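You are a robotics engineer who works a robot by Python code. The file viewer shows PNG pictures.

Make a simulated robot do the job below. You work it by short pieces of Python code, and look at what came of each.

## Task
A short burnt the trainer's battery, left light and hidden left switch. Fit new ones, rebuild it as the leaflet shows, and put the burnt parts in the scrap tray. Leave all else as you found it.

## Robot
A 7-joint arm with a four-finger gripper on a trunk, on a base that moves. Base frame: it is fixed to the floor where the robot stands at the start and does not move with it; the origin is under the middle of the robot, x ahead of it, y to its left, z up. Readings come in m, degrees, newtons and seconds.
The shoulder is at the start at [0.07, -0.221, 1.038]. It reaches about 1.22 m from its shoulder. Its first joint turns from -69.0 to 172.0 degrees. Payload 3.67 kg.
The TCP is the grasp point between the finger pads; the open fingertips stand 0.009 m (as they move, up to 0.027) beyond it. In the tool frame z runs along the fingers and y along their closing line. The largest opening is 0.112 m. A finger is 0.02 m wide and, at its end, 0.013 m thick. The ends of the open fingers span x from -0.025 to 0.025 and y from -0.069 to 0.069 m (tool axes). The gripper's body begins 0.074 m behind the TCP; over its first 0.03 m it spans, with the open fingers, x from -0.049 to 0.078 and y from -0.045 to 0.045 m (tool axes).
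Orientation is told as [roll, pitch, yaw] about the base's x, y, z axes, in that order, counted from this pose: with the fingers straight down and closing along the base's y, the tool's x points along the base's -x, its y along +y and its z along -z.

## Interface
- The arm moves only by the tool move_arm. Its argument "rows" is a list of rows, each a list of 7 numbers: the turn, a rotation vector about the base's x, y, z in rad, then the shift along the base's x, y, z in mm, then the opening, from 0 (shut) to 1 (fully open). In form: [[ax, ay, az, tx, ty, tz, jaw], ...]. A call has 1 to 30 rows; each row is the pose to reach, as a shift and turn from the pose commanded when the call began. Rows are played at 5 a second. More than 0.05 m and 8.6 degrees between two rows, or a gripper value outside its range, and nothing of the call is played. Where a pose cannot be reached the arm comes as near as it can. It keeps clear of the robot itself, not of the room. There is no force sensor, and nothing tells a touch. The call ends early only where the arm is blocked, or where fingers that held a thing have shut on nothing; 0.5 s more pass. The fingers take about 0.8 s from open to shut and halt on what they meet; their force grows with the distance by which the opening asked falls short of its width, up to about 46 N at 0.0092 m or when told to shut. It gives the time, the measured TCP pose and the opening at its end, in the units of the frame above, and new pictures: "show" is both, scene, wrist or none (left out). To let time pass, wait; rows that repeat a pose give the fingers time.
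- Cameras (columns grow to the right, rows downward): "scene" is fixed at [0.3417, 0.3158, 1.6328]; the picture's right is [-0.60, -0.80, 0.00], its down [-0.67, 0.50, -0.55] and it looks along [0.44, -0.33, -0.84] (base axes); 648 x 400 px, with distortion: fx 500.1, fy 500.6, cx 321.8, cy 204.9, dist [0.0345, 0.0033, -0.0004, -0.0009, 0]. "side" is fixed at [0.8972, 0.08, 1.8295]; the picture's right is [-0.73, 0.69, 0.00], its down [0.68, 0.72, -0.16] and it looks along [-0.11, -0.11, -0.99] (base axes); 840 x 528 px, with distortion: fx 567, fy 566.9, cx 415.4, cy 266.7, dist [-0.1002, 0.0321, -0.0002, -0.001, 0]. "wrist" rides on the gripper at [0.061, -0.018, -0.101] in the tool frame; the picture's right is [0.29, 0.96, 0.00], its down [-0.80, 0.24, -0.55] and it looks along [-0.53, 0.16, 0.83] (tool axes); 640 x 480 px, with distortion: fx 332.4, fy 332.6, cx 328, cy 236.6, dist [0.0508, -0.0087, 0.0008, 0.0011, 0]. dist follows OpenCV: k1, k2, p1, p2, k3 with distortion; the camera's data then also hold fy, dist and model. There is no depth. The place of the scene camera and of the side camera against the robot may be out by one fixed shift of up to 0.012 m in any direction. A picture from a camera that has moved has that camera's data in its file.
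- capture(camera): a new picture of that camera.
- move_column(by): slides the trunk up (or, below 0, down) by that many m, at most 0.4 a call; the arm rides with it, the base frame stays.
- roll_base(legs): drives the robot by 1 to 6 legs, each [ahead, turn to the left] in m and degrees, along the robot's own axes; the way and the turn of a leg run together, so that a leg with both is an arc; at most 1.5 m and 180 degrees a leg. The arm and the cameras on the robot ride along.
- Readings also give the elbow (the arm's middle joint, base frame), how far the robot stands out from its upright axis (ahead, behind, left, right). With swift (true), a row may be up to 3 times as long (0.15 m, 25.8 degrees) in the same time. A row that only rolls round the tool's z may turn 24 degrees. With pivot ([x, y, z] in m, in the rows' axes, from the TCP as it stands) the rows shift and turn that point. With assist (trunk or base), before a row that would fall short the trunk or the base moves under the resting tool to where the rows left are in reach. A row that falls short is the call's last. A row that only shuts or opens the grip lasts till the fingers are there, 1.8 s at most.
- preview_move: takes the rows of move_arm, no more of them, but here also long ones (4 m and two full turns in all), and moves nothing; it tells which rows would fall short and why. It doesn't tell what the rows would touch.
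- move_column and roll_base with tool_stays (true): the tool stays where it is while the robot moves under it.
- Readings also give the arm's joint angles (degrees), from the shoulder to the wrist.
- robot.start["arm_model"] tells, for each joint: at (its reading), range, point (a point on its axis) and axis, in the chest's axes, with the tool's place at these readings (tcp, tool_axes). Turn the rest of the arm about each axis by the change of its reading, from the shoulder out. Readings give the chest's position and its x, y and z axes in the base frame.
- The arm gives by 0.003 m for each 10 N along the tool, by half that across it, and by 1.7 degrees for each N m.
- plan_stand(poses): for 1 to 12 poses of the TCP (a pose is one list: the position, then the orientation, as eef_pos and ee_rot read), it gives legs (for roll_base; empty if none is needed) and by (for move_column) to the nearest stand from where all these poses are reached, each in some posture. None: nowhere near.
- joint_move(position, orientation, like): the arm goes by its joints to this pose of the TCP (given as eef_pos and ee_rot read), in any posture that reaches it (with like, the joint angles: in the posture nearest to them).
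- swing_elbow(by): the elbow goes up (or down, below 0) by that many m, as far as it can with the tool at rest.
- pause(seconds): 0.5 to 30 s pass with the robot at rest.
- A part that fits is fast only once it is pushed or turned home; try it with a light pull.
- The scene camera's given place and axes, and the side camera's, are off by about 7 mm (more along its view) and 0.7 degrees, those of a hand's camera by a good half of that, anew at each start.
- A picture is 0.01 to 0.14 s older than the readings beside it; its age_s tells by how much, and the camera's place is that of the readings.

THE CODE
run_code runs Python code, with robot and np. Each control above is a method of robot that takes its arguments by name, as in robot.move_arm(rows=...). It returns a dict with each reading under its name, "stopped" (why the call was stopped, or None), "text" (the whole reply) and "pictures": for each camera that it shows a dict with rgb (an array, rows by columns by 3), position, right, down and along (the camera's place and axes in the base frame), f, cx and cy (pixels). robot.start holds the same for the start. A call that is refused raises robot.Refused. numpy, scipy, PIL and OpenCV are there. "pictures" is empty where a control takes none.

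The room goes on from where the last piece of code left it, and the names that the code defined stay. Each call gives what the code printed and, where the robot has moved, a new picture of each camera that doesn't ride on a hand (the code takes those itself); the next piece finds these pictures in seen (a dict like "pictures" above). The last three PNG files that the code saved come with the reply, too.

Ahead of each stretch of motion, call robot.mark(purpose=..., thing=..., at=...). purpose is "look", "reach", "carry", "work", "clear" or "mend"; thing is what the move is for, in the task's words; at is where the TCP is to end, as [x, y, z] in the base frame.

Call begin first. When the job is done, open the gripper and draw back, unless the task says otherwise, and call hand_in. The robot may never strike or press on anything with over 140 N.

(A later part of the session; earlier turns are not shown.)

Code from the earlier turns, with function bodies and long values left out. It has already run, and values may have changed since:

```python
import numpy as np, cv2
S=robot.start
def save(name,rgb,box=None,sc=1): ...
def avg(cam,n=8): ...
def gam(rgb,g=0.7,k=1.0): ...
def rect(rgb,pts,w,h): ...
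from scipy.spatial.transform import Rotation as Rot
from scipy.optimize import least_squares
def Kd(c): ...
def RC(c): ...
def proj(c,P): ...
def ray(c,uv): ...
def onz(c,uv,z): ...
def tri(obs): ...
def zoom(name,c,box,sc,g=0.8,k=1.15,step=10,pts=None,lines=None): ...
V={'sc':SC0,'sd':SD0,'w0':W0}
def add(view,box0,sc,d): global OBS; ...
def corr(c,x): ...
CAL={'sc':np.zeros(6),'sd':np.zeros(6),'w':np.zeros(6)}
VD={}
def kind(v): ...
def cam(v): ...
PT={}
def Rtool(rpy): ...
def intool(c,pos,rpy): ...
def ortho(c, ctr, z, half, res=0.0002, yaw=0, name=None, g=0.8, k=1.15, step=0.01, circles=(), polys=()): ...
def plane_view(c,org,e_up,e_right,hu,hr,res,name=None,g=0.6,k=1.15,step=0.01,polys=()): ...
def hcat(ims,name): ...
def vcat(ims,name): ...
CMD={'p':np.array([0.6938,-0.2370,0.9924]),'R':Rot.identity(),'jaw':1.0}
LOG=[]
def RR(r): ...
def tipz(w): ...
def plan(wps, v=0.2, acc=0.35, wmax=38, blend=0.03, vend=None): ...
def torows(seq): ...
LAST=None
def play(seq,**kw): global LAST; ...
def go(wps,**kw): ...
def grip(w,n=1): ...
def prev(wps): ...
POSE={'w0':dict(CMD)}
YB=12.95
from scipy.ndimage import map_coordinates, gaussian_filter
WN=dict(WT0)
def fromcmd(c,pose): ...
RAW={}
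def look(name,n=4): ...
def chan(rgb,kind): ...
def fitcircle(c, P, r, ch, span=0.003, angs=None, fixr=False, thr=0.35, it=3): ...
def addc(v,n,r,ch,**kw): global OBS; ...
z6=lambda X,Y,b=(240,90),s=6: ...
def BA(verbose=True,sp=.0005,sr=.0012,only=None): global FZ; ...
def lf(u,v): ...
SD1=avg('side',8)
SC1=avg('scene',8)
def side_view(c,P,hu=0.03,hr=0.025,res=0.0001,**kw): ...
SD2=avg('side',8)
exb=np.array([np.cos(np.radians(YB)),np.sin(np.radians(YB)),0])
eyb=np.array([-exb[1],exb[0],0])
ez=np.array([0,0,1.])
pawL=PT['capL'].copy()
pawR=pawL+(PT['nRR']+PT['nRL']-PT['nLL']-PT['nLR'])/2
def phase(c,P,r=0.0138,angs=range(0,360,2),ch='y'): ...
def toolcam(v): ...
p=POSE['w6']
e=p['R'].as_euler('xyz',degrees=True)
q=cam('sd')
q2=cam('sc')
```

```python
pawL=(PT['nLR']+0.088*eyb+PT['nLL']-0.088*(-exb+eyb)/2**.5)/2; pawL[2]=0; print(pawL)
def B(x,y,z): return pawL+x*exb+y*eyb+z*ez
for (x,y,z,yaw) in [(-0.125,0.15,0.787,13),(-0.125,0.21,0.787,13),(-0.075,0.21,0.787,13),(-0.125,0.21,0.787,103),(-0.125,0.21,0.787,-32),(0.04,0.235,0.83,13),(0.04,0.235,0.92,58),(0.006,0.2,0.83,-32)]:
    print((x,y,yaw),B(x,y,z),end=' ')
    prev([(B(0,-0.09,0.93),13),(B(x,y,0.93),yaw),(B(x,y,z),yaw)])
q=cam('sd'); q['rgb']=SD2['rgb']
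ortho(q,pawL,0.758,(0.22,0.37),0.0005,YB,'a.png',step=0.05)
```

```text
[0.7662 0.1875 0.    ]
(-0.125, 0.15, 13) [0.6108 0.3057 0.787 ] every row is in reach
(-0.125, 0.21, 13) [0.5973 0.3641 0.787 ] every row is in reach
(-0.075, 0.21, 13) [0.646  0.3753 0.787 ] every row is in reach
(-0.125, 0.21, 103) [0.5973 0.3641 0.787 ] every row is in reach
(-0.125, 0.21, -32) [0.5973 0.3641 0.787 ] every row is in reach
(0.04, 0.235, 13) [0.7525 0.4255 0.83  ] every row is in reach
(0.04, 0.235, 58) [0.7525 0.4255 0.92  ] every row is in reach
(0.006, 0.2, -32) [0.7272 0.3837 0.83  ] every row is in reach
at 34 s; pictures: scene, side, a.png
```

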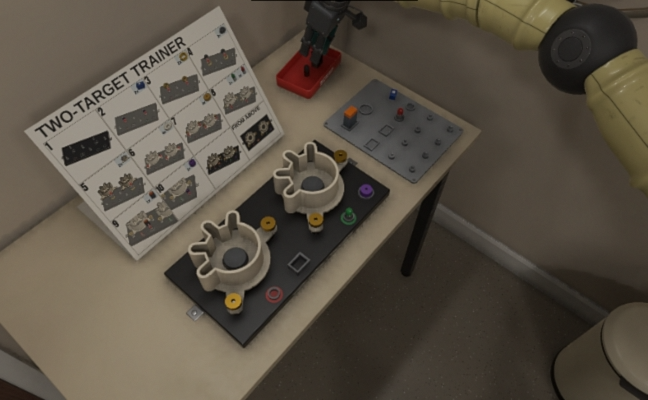

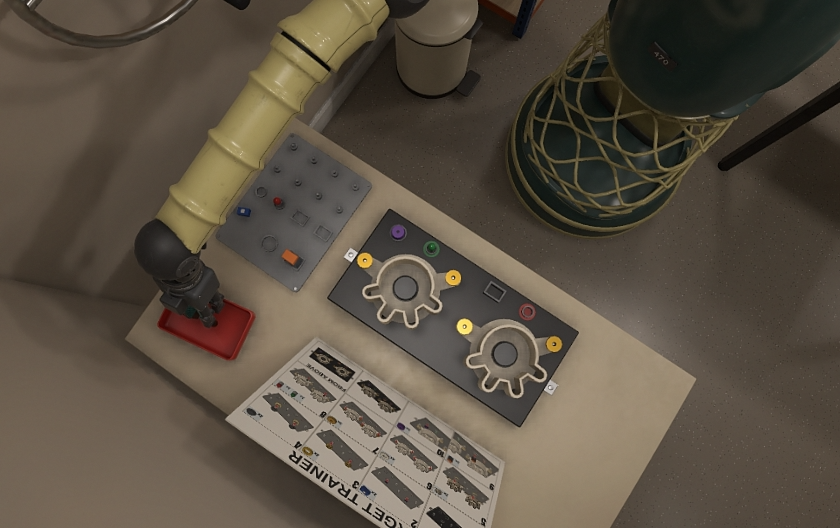

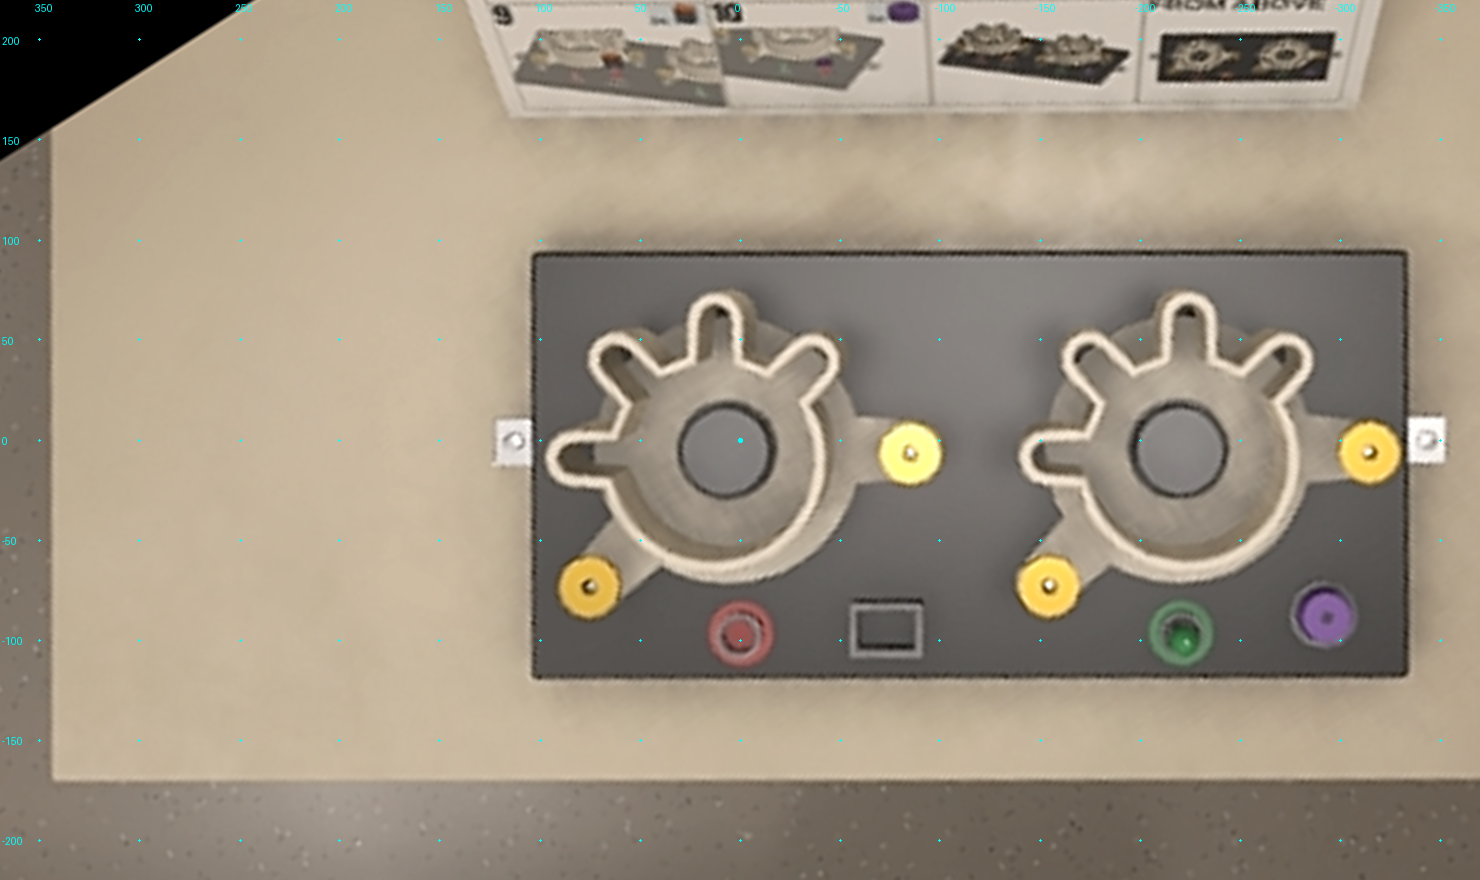

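```python
n1=np.array([0.7861,0.1017,0])
robot.mark(purpose='reach',thing='inner nut of the left target',at=[0.7861,0.1017,0.845])
go([((1.03,-0.2,0.925),[0,-12,12],0.032),((0.85,0.02,0.935),-55,0.036),(n1+ez*0.895,-77,0.036)],v=0.22,blend=0.05)
c=look('w12',5)
zoom('a.png',c,(0,0,640,480),2.2,step=20)
print(phase(c,PT['nLR']))
addc('w12','nLR',0.0138,'y')
```

```text
t=38.1 rows=18 cmd=[0.7861 0.1017 0.895 ] rpy=[  0.   0. -77.] err_mm=[ 0.4  0.1 -0.2] err_deg=[ 0.12 -0.07  0.2 ] open=0.0353 j=[137.8, -14.0, 21.0, 84.6, -5.2, -51.5, 104.8] stopped=None
w12 cam reading - cmd [-1.34  0.71  1.3 ] [ 0.17 -0.08  0.2 ]
(array([0.7861, 0.1001]), np.float64(0.013597275409367688), np.float64(12.993572167719472), np.int64(148))
w12 nLR d [-0.01 -1.53] r 13.74 72 0.12 [328.9 161.8]
at 38 s; pictures: scene, side, a.png
```

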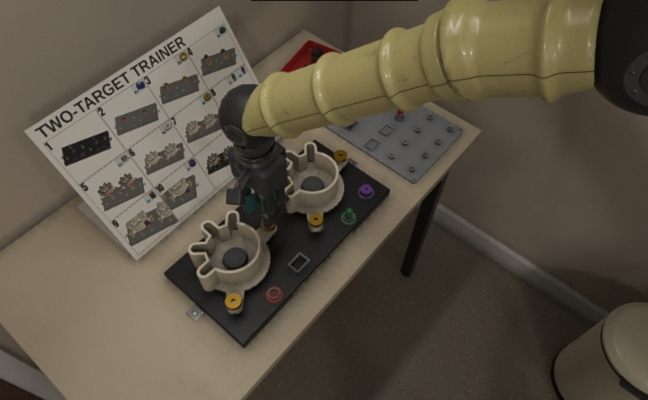

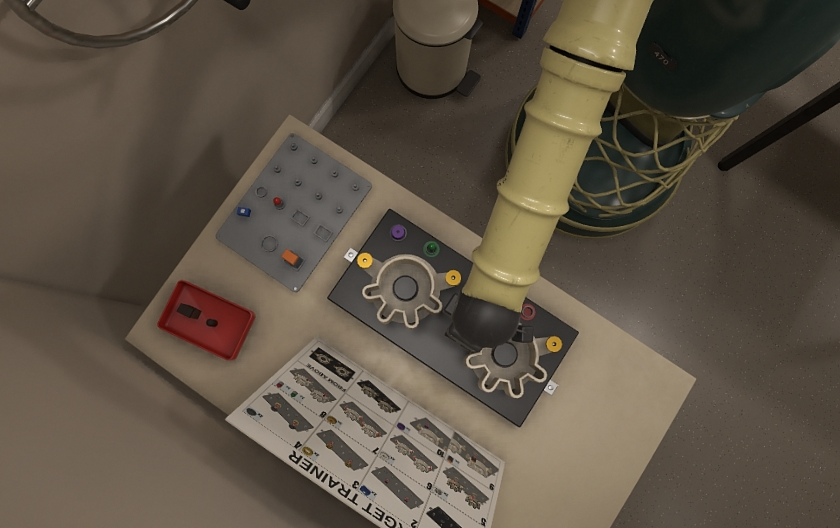

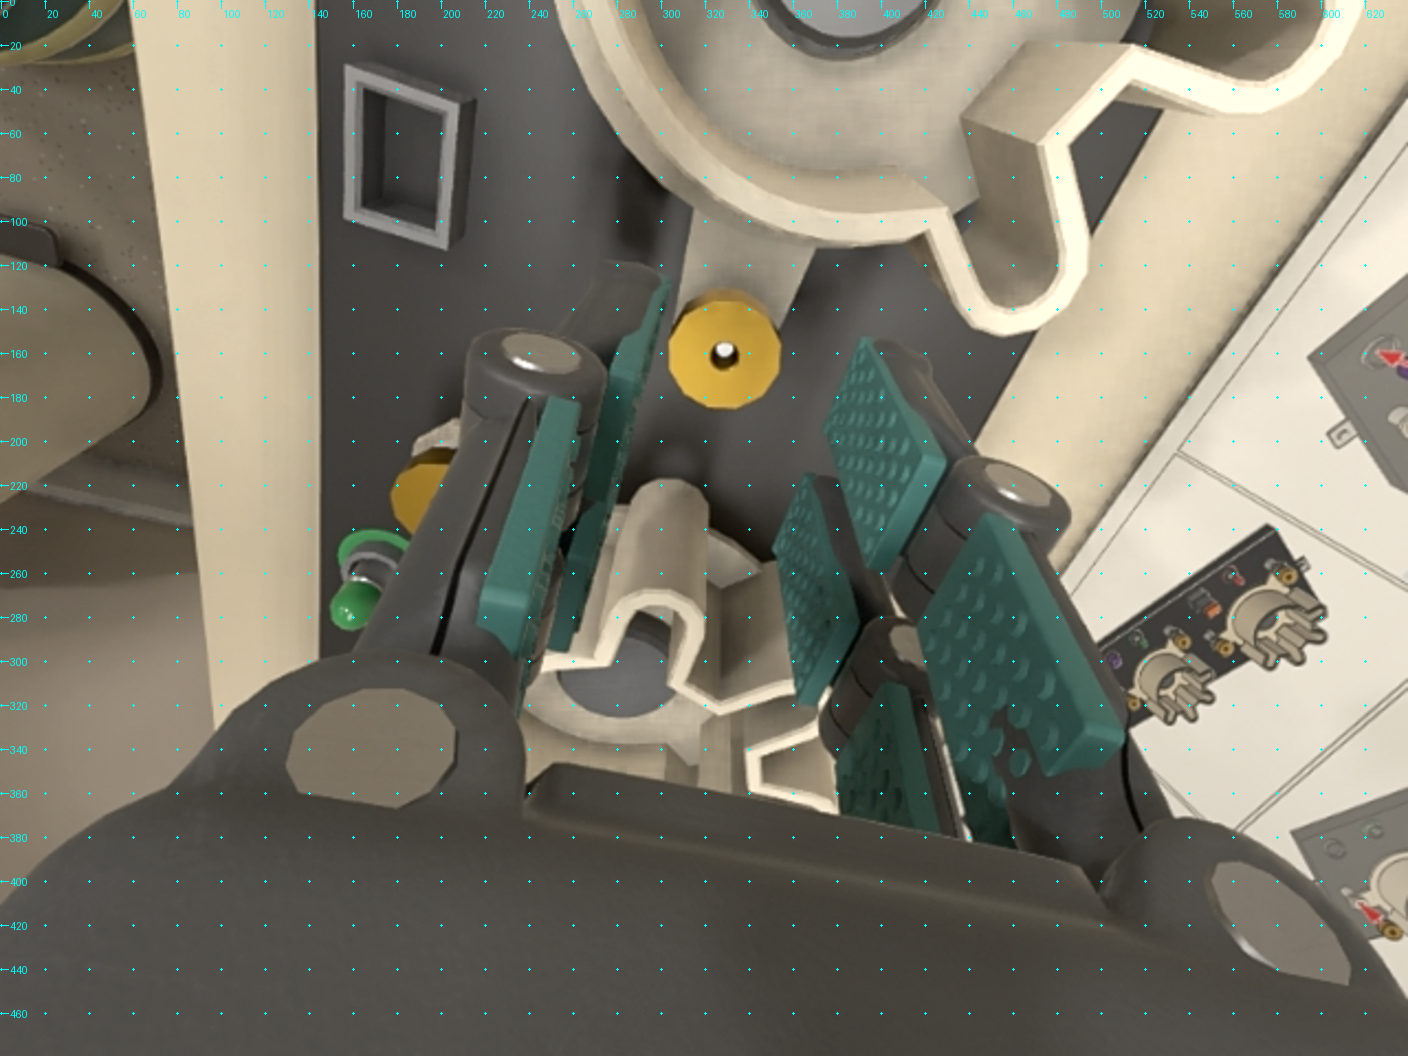

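```python
def measured(name):
    po=POSE[name]; c=RAW[name]; nom=fromcmd(c,po)
    rd=po.get('read')
    if rd is None:
        rd=S if name=='w0' else LOG[0][1]
    Rc=Rot.from_matrix(RC(c).T@RC(nom)).as_rotvec(); Re=(RR(rd['ee_rot'])*po['R'].inv()).as_rotvec()
    R=Rot.from_rotvec((Rc+Re)/2*np.array([.7,.7,1]))*po['R']
    nom2=fromcmd(c,{'p':po['p'],'R':R})
    ce=c['position']-nom2['position']-np.array([-0.0012,-0.0003,0.0006])-po['R'].apply([-0.0003,-0.0003,0])
    ee=np.array(rd['eef_pos'])-po['p']
    return {'p':po['p']+(ce+ee)/2,'R':R}
for v in RAW: POSE[v]['m']=measured(v); V[v]=fromcmd(RAW[v],POSE[v]['m'])
def look(name,n=4):
    c=avg('wrist',n); RAW[name]=c; POSE[name]=dict(CMD); POSE[name]['read']={k:v for k,v in LAST.items() if k!='pictures'}
    m=POSE[name]['m']=measured(name); V[name]=fromcmd(c,m); VD.pop(name,None)
    print(name,'meas - cmd',np.round((m['p']-CMD['p'])*1000,2),np.round(np.degrees((m['R']*CMD['R'].inv()).as_rotvec()),2))
    return cam(name)
VD.clear()
zoom('a.png',V['w12'],(140,15,230,125),10,pts=proj(cam('w12'),[PT['bs1'],PT['bs2']]))
```

```text
at 38 s; pictures: a.png
```

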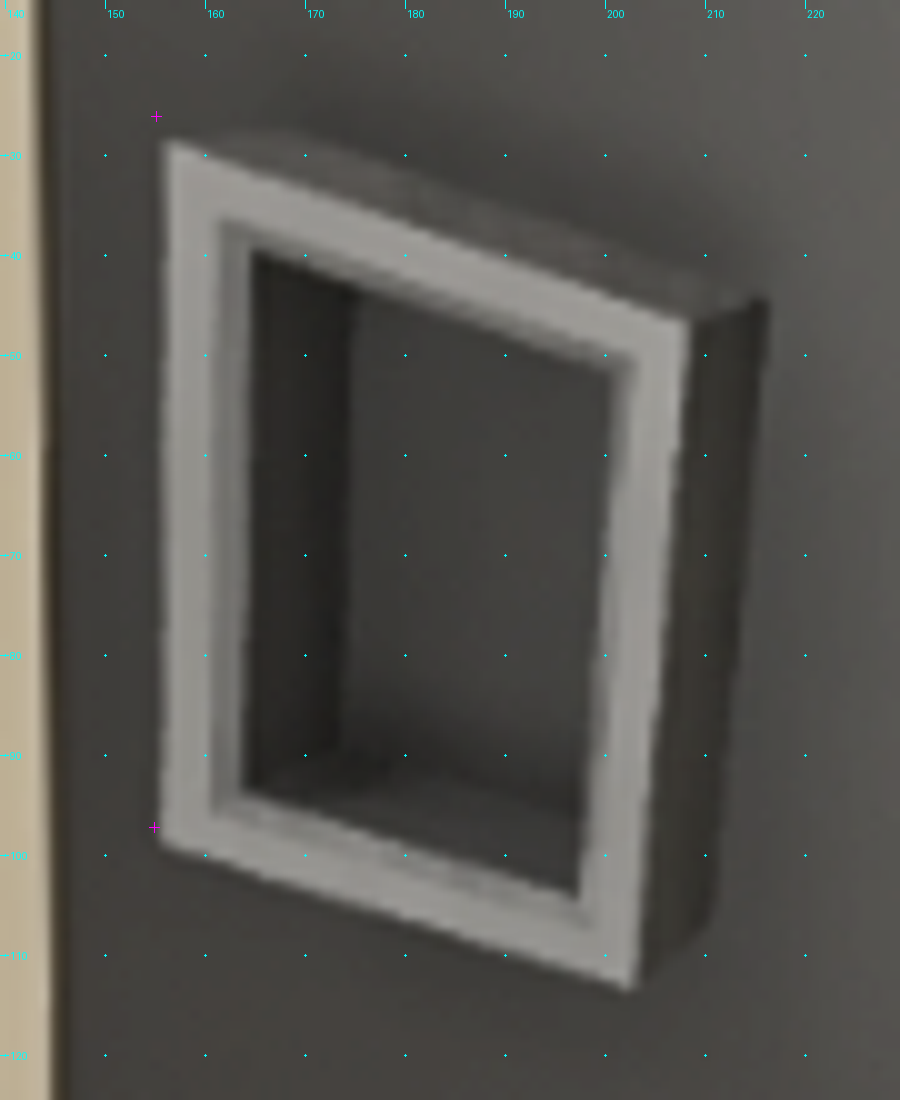

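```python
add('w12',(140,15),10,dict(bs2=(164,138),bs1=(160,843),bs3=(690,321),bs4=(637,992)))
addc('w12','gring',0.0156,'g',angs=range(50,190,5),fixr=True)
BA(sp=.00035,sr=.001,only=['nLL','nLR','nRL','rring','gring','bs1','bs2','bs3','bs4','capL','p03','p13','tabL','tcorner'])
c=cam('w12')
print(phase(c,PT['nLR']))
pawL=(PT['nLR']+0.088*eyb+PT['nLL']-0.088*(-exb+eyb)/2**.5)/2; pawL[2]=0; print(pawL)
ortho(c,pawL-0.04*eyb,PT['nLR'][2]+0.0295,(0.07,0.07),0.00015,YB,'a.png',circles=[(0,0.04,.05),(0,0.04,.046)])
```

```text
w12 gring d [ 0.28 -1.21] r 15.6 24 0.08 [173.5 256.1]
cost 42.392573973481134 164 FZ [0.3018 0.3087 0.5161]
sc [2.7605 0.856  1.817 ] [ 0.0252 -0.3216  0.2197] +- [2.6494 2.4713 1.9768]
sd [ 4.0617 -1.7794 -4.5335] [-0.3354 -0.2307  0.1746] +- [3.5746 3.5662 1.8079]
w [-1.1988 -0.1611 -3.1164] [ 0.2054  0.1163 -0.0221] +- [0.3019 0.6272 1.0249]
w0 [-0.09  0.09  0.01] [0.013 0.012 0.002]; w1 [-0.08 -0.43  0.67] [-0.002  0.02   0.026]; w10 [-0.22  0.5   0.02] [ 0.006 -0.043 -0.011]; w12 [-0.03  0.09 -0.14] [-0.017 -0.006 -0.013]; w2 [ 0.07  0.31 -0.17] [ 0.007 -0.019 -0.038]; w4 [ 0.27 -0.11 -0.12] [0.019 0.014 0.037]; w7 [-0.03 -0.47 -0.13] [-0.024  0.028  0.   ]; 
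bs1 [0.6894 0.0743 0.7972] [0.3 0.3 1.2] w4:[-0.2 -0.1] w1:[ 0.1 -0.2] w7:[0.2 0.1] w12:[0.2 0.1]
bs2 [0.6817 0.1081 0.797 ] [0.3 0.3 1.2] w4:[ 0.1 -0.1] w1:[0.2 0.1] w7:[-0.2 -0.1] w12:[0.2 0. ]
bs3 [0.7066 0.1138 0.7968] [0.3 0.3 1.2] w4:[-0.1  0.3] w12:[-0.2 -0.1]
bs4 [0.7146 0.0799 0.7969] [0.3 0.3 1.2] w7:[-0.1  0.1] w12:[-0.  -0.1]
capL [0.767  0.1864 0.8137] [0.6 0.5 1.7] sd:[-0.  -0.1] sc:[-0.1  0. ]
gring [ 0.7261 -0.0461  0.7812] [0.4 0.4 1.2] sd:[-0.   0.3] sc:[0.1 0.2] w1:[-0.2  0. ] w0:[-0.2 -0.3] w4:[0.1 0.1] w12:[-0.  -0.1]
nLL [0.6922 0.2336 0.8262] [0.4 0.5 1.2] sd:[-0.1  0.2] sc:[ 0.1 -0. ] w1:[ 0.1 -0.2] w4:[ 0.2 -0.3] w2:[-0.1  0.4]
nLR [0.7865 0.101  0.8263] [0.4 0.3 1.2] sd:[-0.   0.2] sc:[0.1 0.1] w1:[0.1 0.2] w7:[-0.  -0.1] w12:[-0.   0.1]
nRL [0.7404 0.0242 0.8264] [0.4 0.3 1.2] sd:[-0.1 -0. ] sc:[ 0.1 -0. ] w0:[-0.1 -0.1] w1:[-0.3  0. ] w4:[0.1 0.1] w2:[ 0.2 -0.1]
p03 [ 0.7473 -0.2378  0.7776] [0.6 0.6 1.5] sd:[0.  0.1] w0:[-0. -0.]
p13 [ 0.8005 -0.2257  0.7776] [0.7 0.6 1.5] sd:[-0.2  0.1] w0:[ 0.2 -0.2]
rring [0.6781 0.1632 0.7813] [0.3 0.3 1.3] sd:[-0.1  0.4] sc:[0.1 0.2] w1:[-0.1 -0. ] w4:[-0.4  0. ] w2:[ 0.  -0.2] w7:[-0.1 -0.1] w10:[0.4 0. ]
tabL [0.7412 0.2951 0.7636] [0.7 0.7 1.5] sd:[ 0.1 -0. ] sc:[-0.  -0.1]
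tcorner [ 0.7394 -0.4489  0.7588] [1.  1.4 2.2] sd:[-0. -0.] sc:[-0.  0.]
(array([0.7865, 0.101 ]), np.float64(0.013594507556847017), np.float64(13.090295767792421), np.int64(180))
[0.7668 0.1868 0.    ]
at 38 s; pictures: a.png
```

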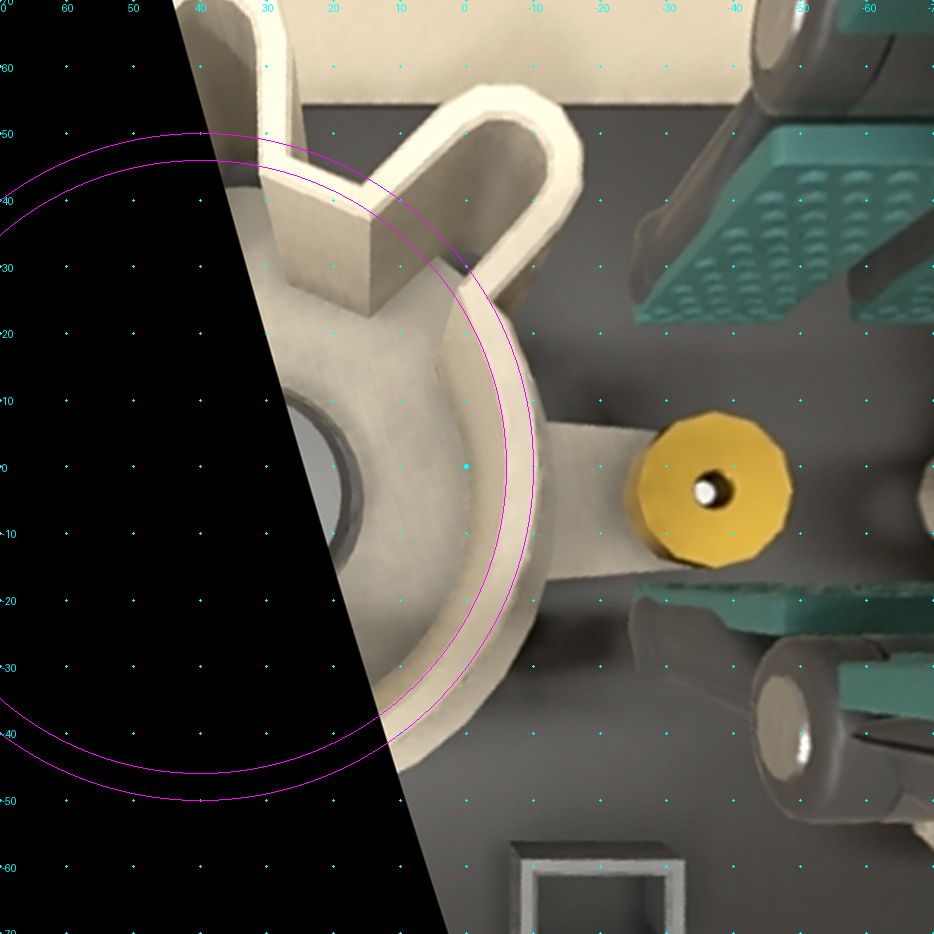

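```python
n1=np.array([0.7864,0.1009,0])
go([(n1+ez*0.8458,-77,0.036)],v=0.1,acc=0.25)
c=look('w13',3); print(phase(c,PT['nLR']))
grip(0.019)
c2=look('w14',3); print(phase(c2,PT['nLR']))
robot.mark(purpose='work',thing='inner nut of the left target',at=[0.7864,0.1009,0.85])
play([(n1+ez*(0.8458+0.0001*k),RR(-77+a),CMD['jaw']) for k,a in enumerate((5,13,22,30))])
c3=look('w15',3); print(phase(c3,PT['nLR']))
hcat([zoom(None,q,(260,120,410,300),3.3) for q in (c,c2,c3)],'a.png')
zoom('b.png',c3,(0,0,640,480),2.2,step=20)
```

```text
t=39.4 rows=5 cmd=[0.7864 0.1009 0.8458] rpy=[  0.   0. -77.] err_mm=[-0.3  0.3  0.8] err_deg=[ 0.12 -0.07  0.3 ] open=0.0353 j=[133.8, -13.1, 22.0, 85.2, -9.4, -47.9, 107.5] stopped=None
w13 meas - cmd [0.24 0.5  0.74] [ 0.14 -0.04  0.3 ]
(array([0.7863, 0.1014]), np.float64(0.013603672070134762), np.float64(12.523009136275766), np.int64(156))
t=40.6 rows=1 cmd=[0.7864 0.1009 0.8458] rpy=[  0.   0. -77.] err_mm=[-0.6  0.7  0.7] err_deg=[ 0.12 -0.07  0.3 ] open=0.0253 j=[133.8, -13.1, 22.0, 85.3, -9.4, -47.8, 107.5] stopped=None
w14 meas - cmd [-0.1   0.9   0.59] [ 0.15 -0.06  0.29]
(array([0.7862, 0.1014]), np.float64(0.013574552969263362), np.float64(12.506624311559227), np.int64(136))
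t=41.8 rows=4 cmd=[0.7864 0.1009 0.8461] rpy=[  0.   0. -47.] err_mm=[-0.7  0.5  0.5] err_deg=[ 0.14 -0.   -0.  ] open=0.0253 j=[131.9, -8.8, 27.2, 85.3, -19.3, -49.2, 84.6] stopped=None
w15 meas - cmd [-0.16  0.56  0.59] [ 0.09 -0.04  0.01]
(array([0.7864, 0.1011]), np.float64(0.013662531551927525), np.float64(11.381344606865893), np.int64(135))
at 42 s; pictures: scene, side, a.png, b.png
```

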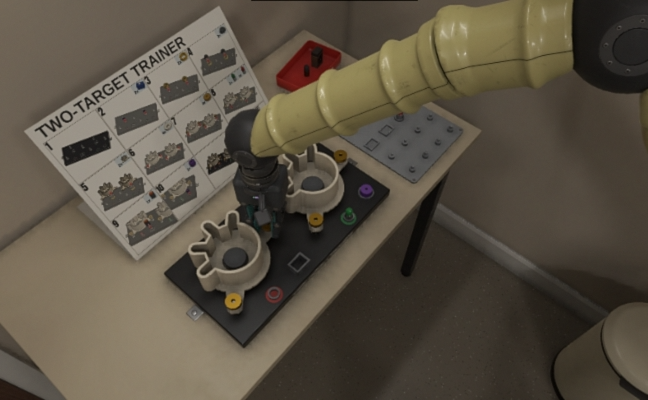

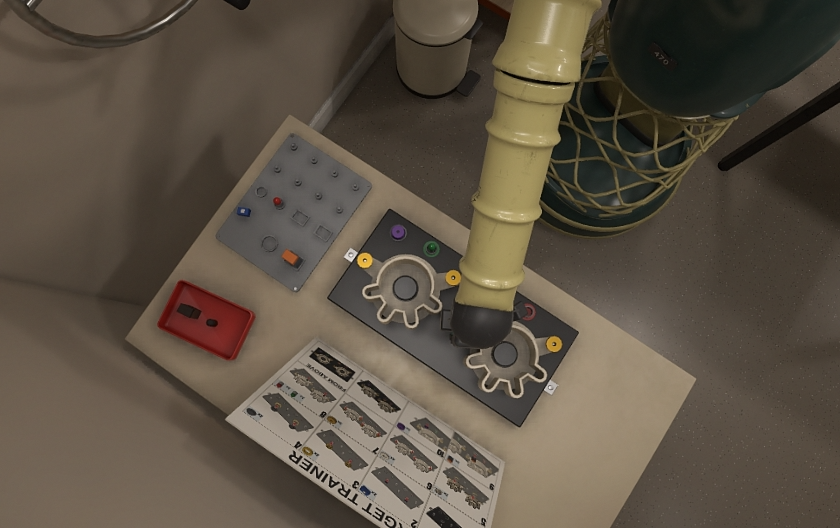

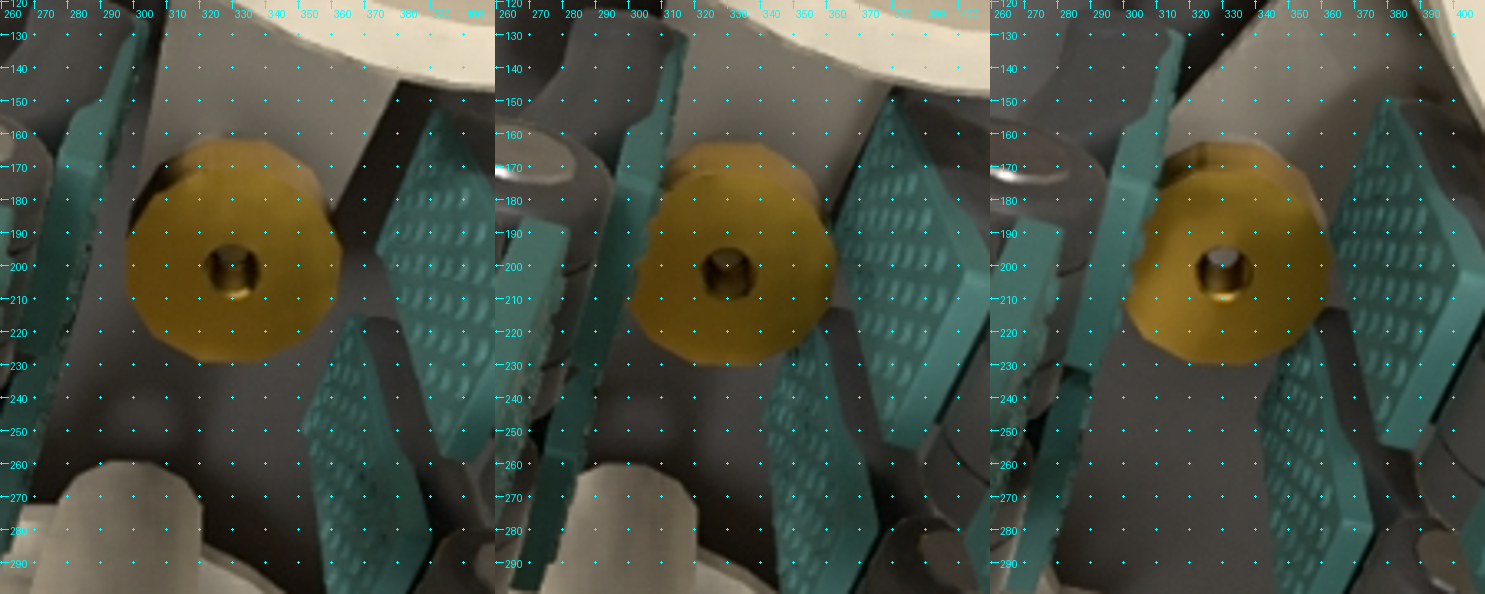

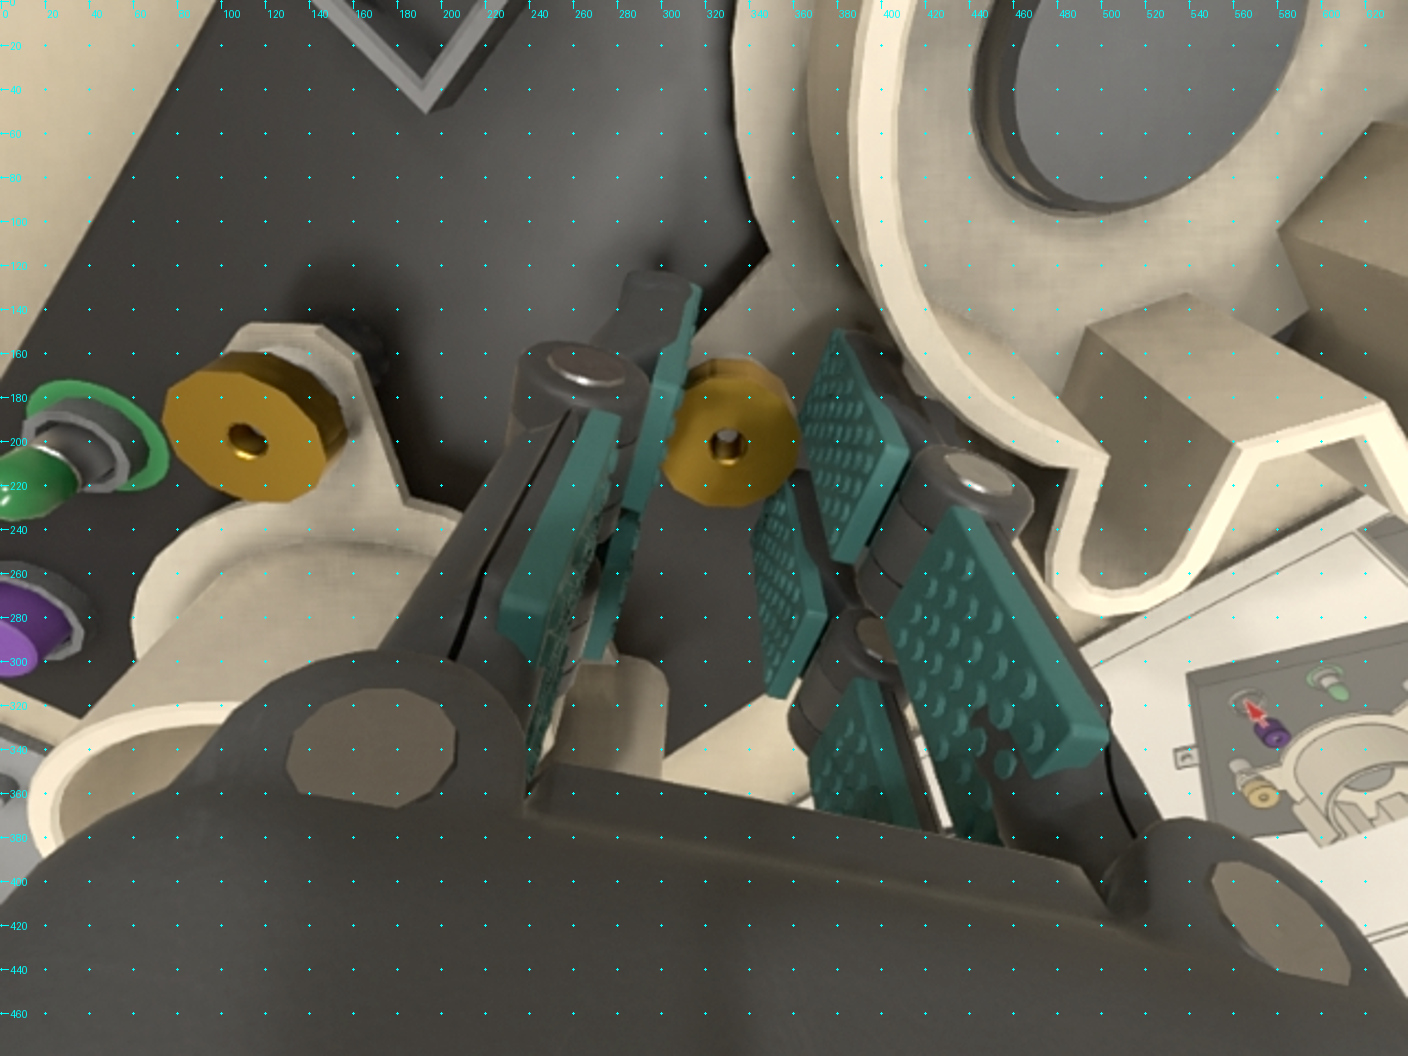

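```python
def turn(xy,y0,y1,z0,z1,step=18):
    d=abs(y1-y0); n=max(2,int(np.ceil(d/step))+1); w=np.ones(n); w[0]=w[-1]=0.5; s=np.cumsum(w)/w.sum()
    return play([(xy+ez*(z0+(z1-z0)*f),RR(y0+(y1-y0)*f),CMD['jaw']) for f in s])
turn(n1,-47,73,0.8461,0.8475,step=14)
c4=look('w16',4); print(phase(c4,PT['nLR']))
hcat([zoom(None,cam(q),(295,155,365,240),7) for q in ('w14','w15','w16')],'a.png')
zoom('b.png',c4,(0,0,640,480),2.2,step=20)
```

```text
t=44.1 rows=10 cmd=[0.7864 0.1009 0.8475] rpy=[ 0.  0. 73.] err_mm=[-0.5  0.1 -0.5] err_deg=[-0.16  0.15  0.4 ] open=0.0256 j=[120.6, 5.7, 48.5, 85.1, -50.8, -61.0, -16.2] stopped=None
w16 meas - cmd [-0.13  0.29 -0.53] [-0.06  0.11  0.35]
(array([0.7864, 0.1015]), np.float64(0.01365841944255079), np.float64(11.459550989424276), np.int64(147))
at 44 s; pictures: scene, side, a.png, b.png
```

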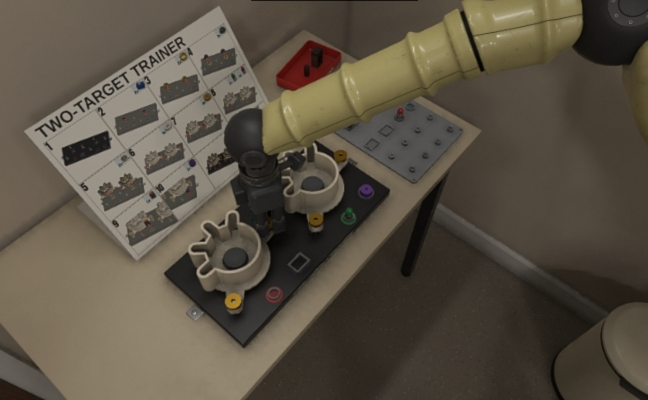

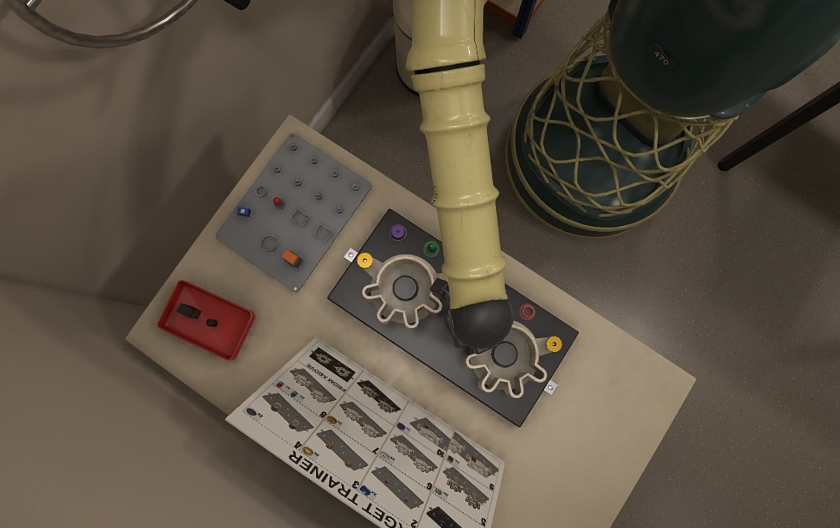

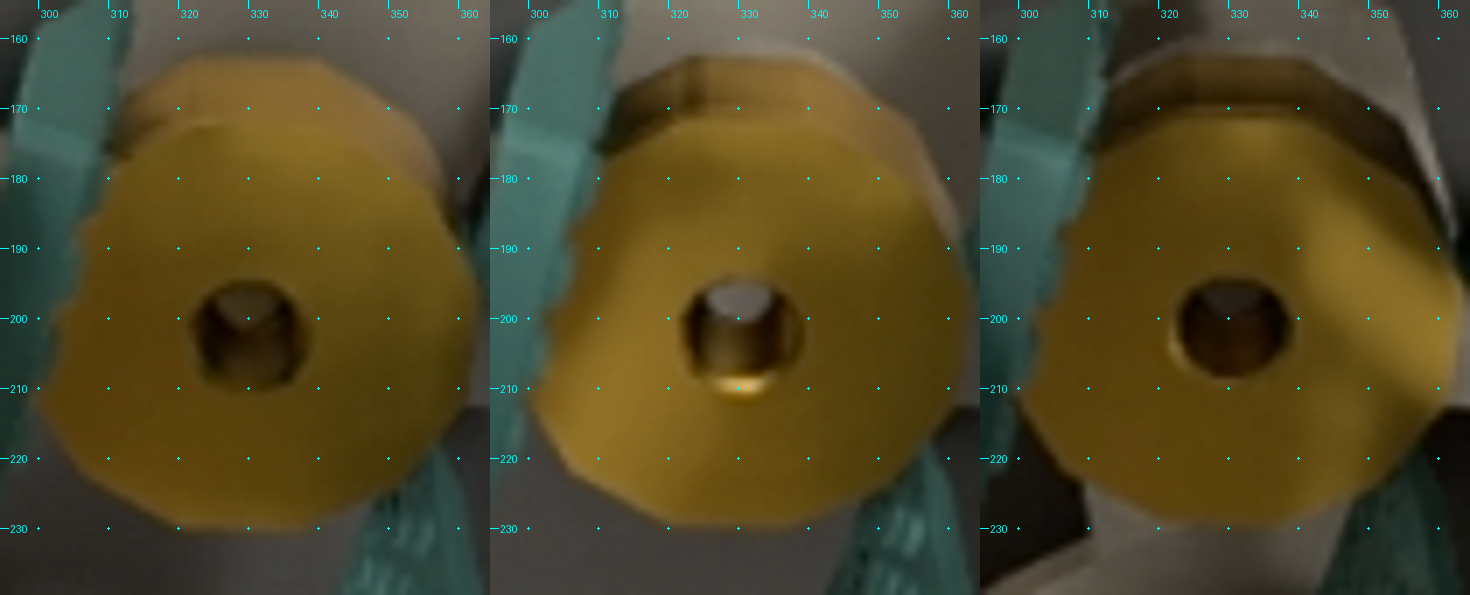

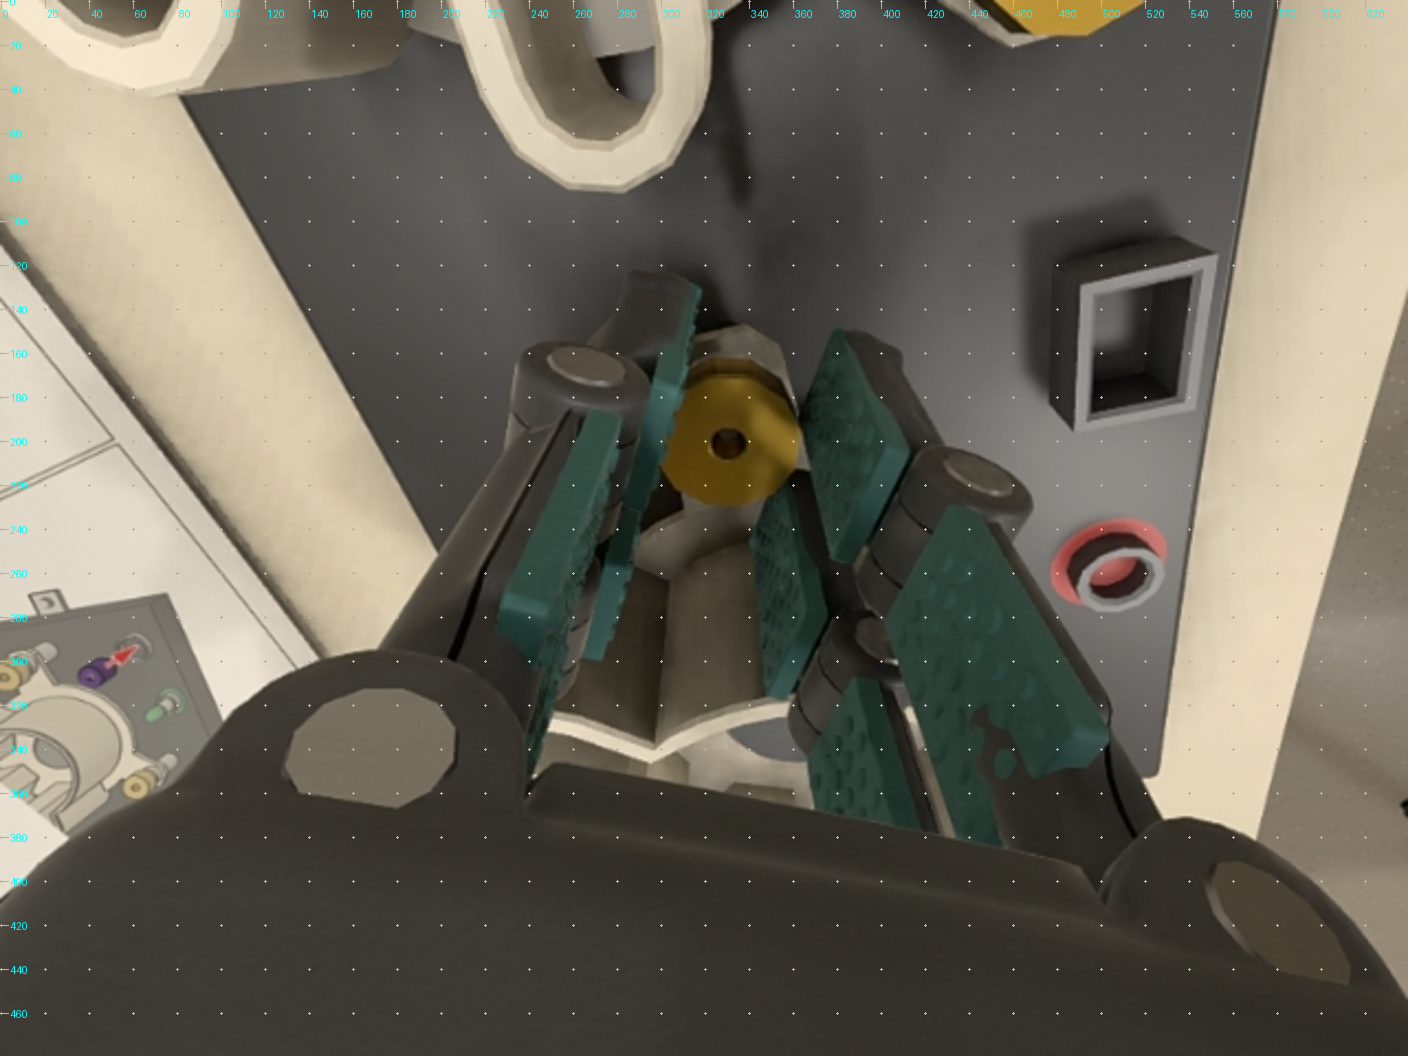

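```python
print([ (r['elbow']) for cm,r in LOG[-4:]])
turn(n1,73,193,0.8475,0.8490,step=18)
print(LAST['elbow'],[v for k,v in LAST.items() if 'allow' in k])
c4=look('w17',5); print(phase(c4,PT['nLR']))
hcat([zoom(None,cam(q),(305,175,355,230),10,g=0.55) for q in ('w15','w16','w17')],'a.png')
zoom('b.png',c4,(0,0,640,480),2.2,step=20)
```

```text
[[0.4598, -0.0933, 1.3611], [0.4574, -0.0894, 1.3642], [0.4718, -0.1234, 1.3542], [0.5304, -0.2471, 1.2827]]
t=46.1 rows=8 cmd=[0.7864 0.1009 0.849 ] rpy=[   0.    0. -167.] err_mm=[ 0.3  0.8 -2.3] err_deg=[-0.1  -0.02  0.3 ] open=0.0256 j=[110.4, 12.4, 64.5, 85.1, -67.3, -72.3, -128.7] stopped=None
[0.5584, -0.3011, 1.2026] [[300.0, -40.0]]
w17 meas - cmd [ 0.87  0.52 -2.17] [-0.08  0.01  0.29]
(array([0.787 , 0.1014]), np.float64(0.01355090897122896), np.float64(11.450968600358163), np.int64(135))
at 46 s; pictures: scene, side, a.png, b.png
```

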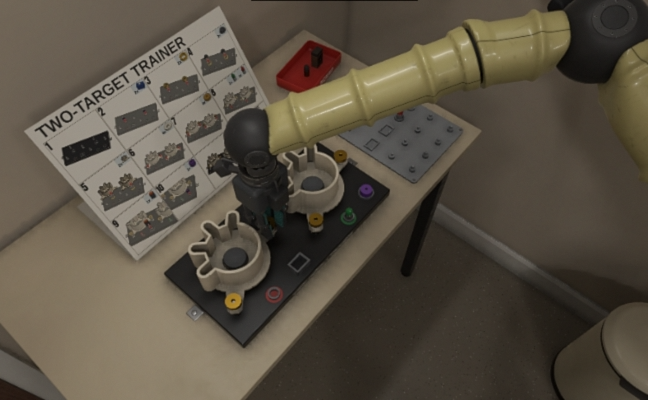

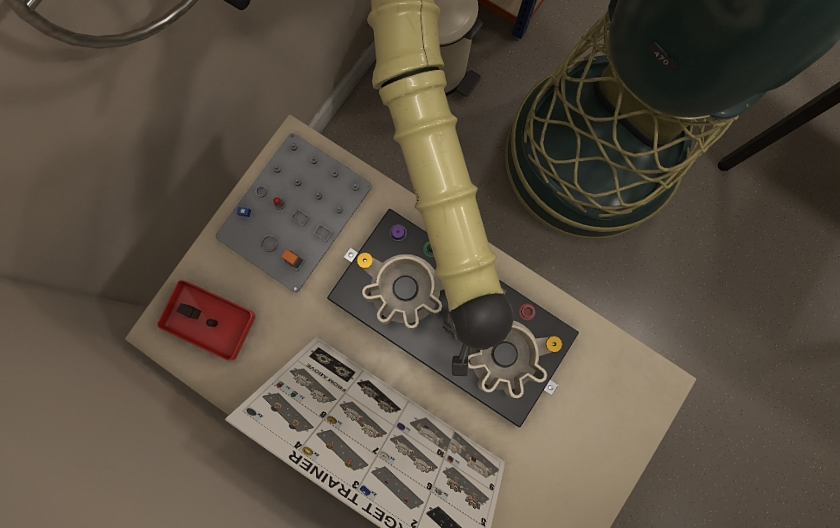

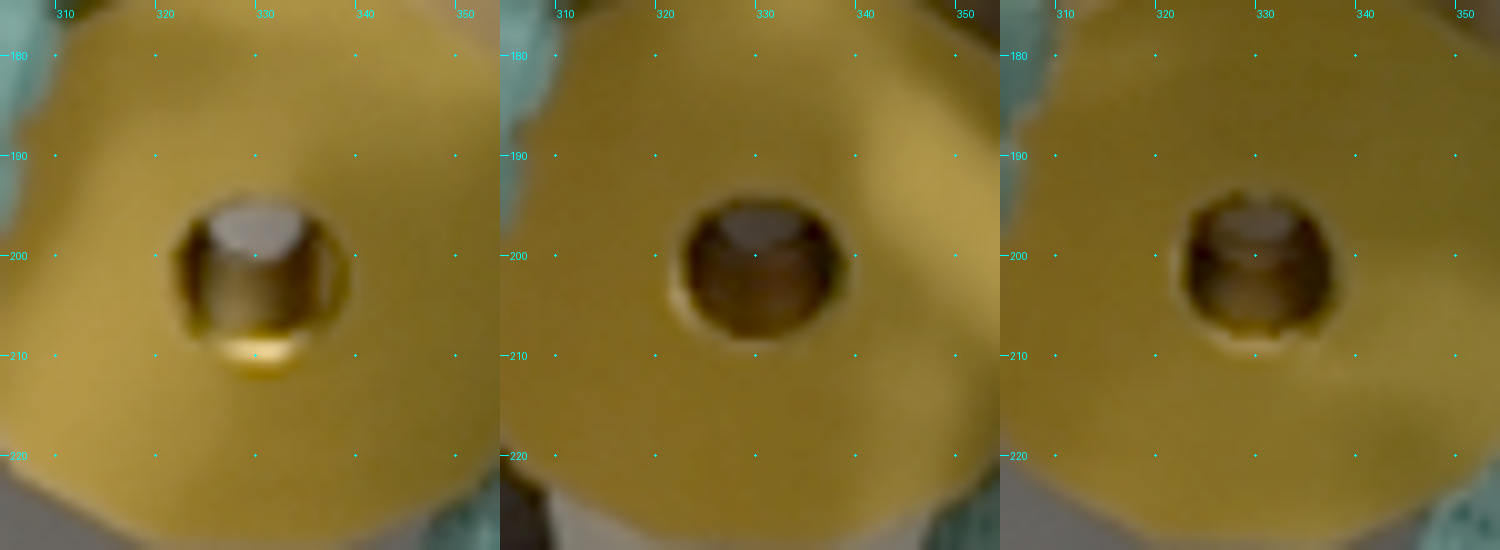

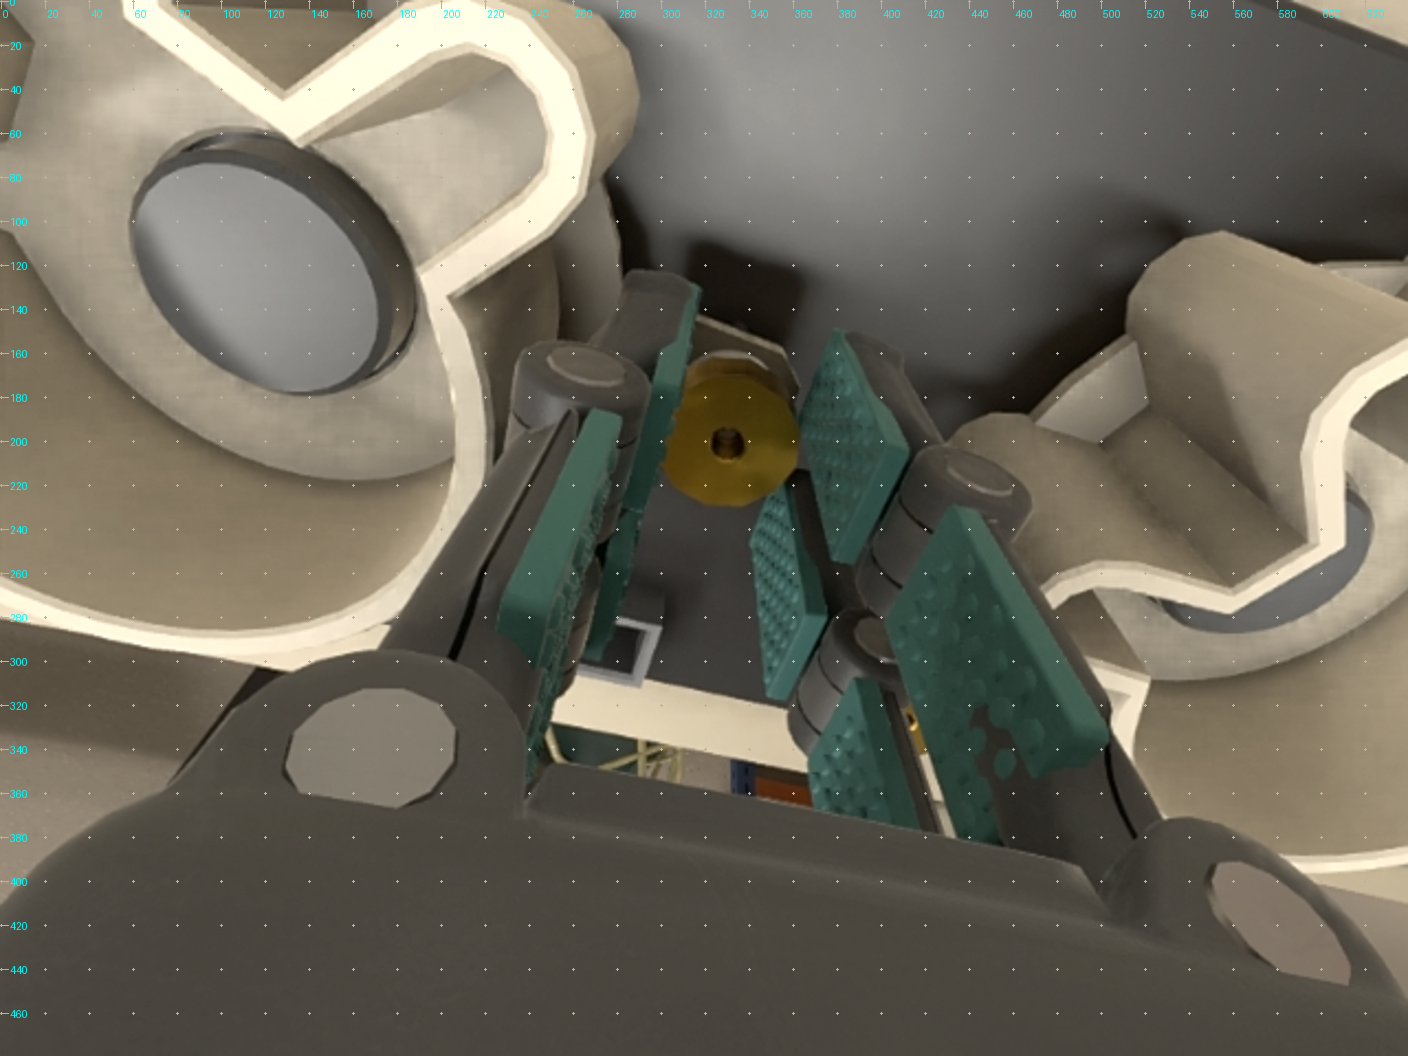

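```python
turn(n1,193,223,0.8490,0.8490,step=18)
print(LAST['elbow'],[v for k,v in LAST.items() if 'allow' in k])
c4=look('w18',5); print(phase(c4,PT['nLR']))
hcat([zoom(None,cam(q),(305,175,355,230),10,g=0.55) for q in ('w16','w17','w18')],'a.png')
```

```text
t=47.0 rows=3 cmd=[0.7864 0.1009 0.849 ] rpy=[   0.    0. -137.] err_mm=[ 0.2  0.8 -2.2] err_deg=[-0.07 -0.07  0.5 ] open=0.0256 j=[108.1, 13.4, 67.9, 85.2, -70.4, -74.6, -157.7] stopped=None
[0.5621, -0.3055, 1.183] [[330.0, -10.0]]
w18 meas - cmd [-0.24  0.68 -1.64] [-0.05 -0.07  0.47]
(array([0.7858, 0.1013]), np.float64(0.013665260882282575), np.float64(12.265035534993372), np.int64(149))
at 47 s; pictures: scene, side, a.png
```

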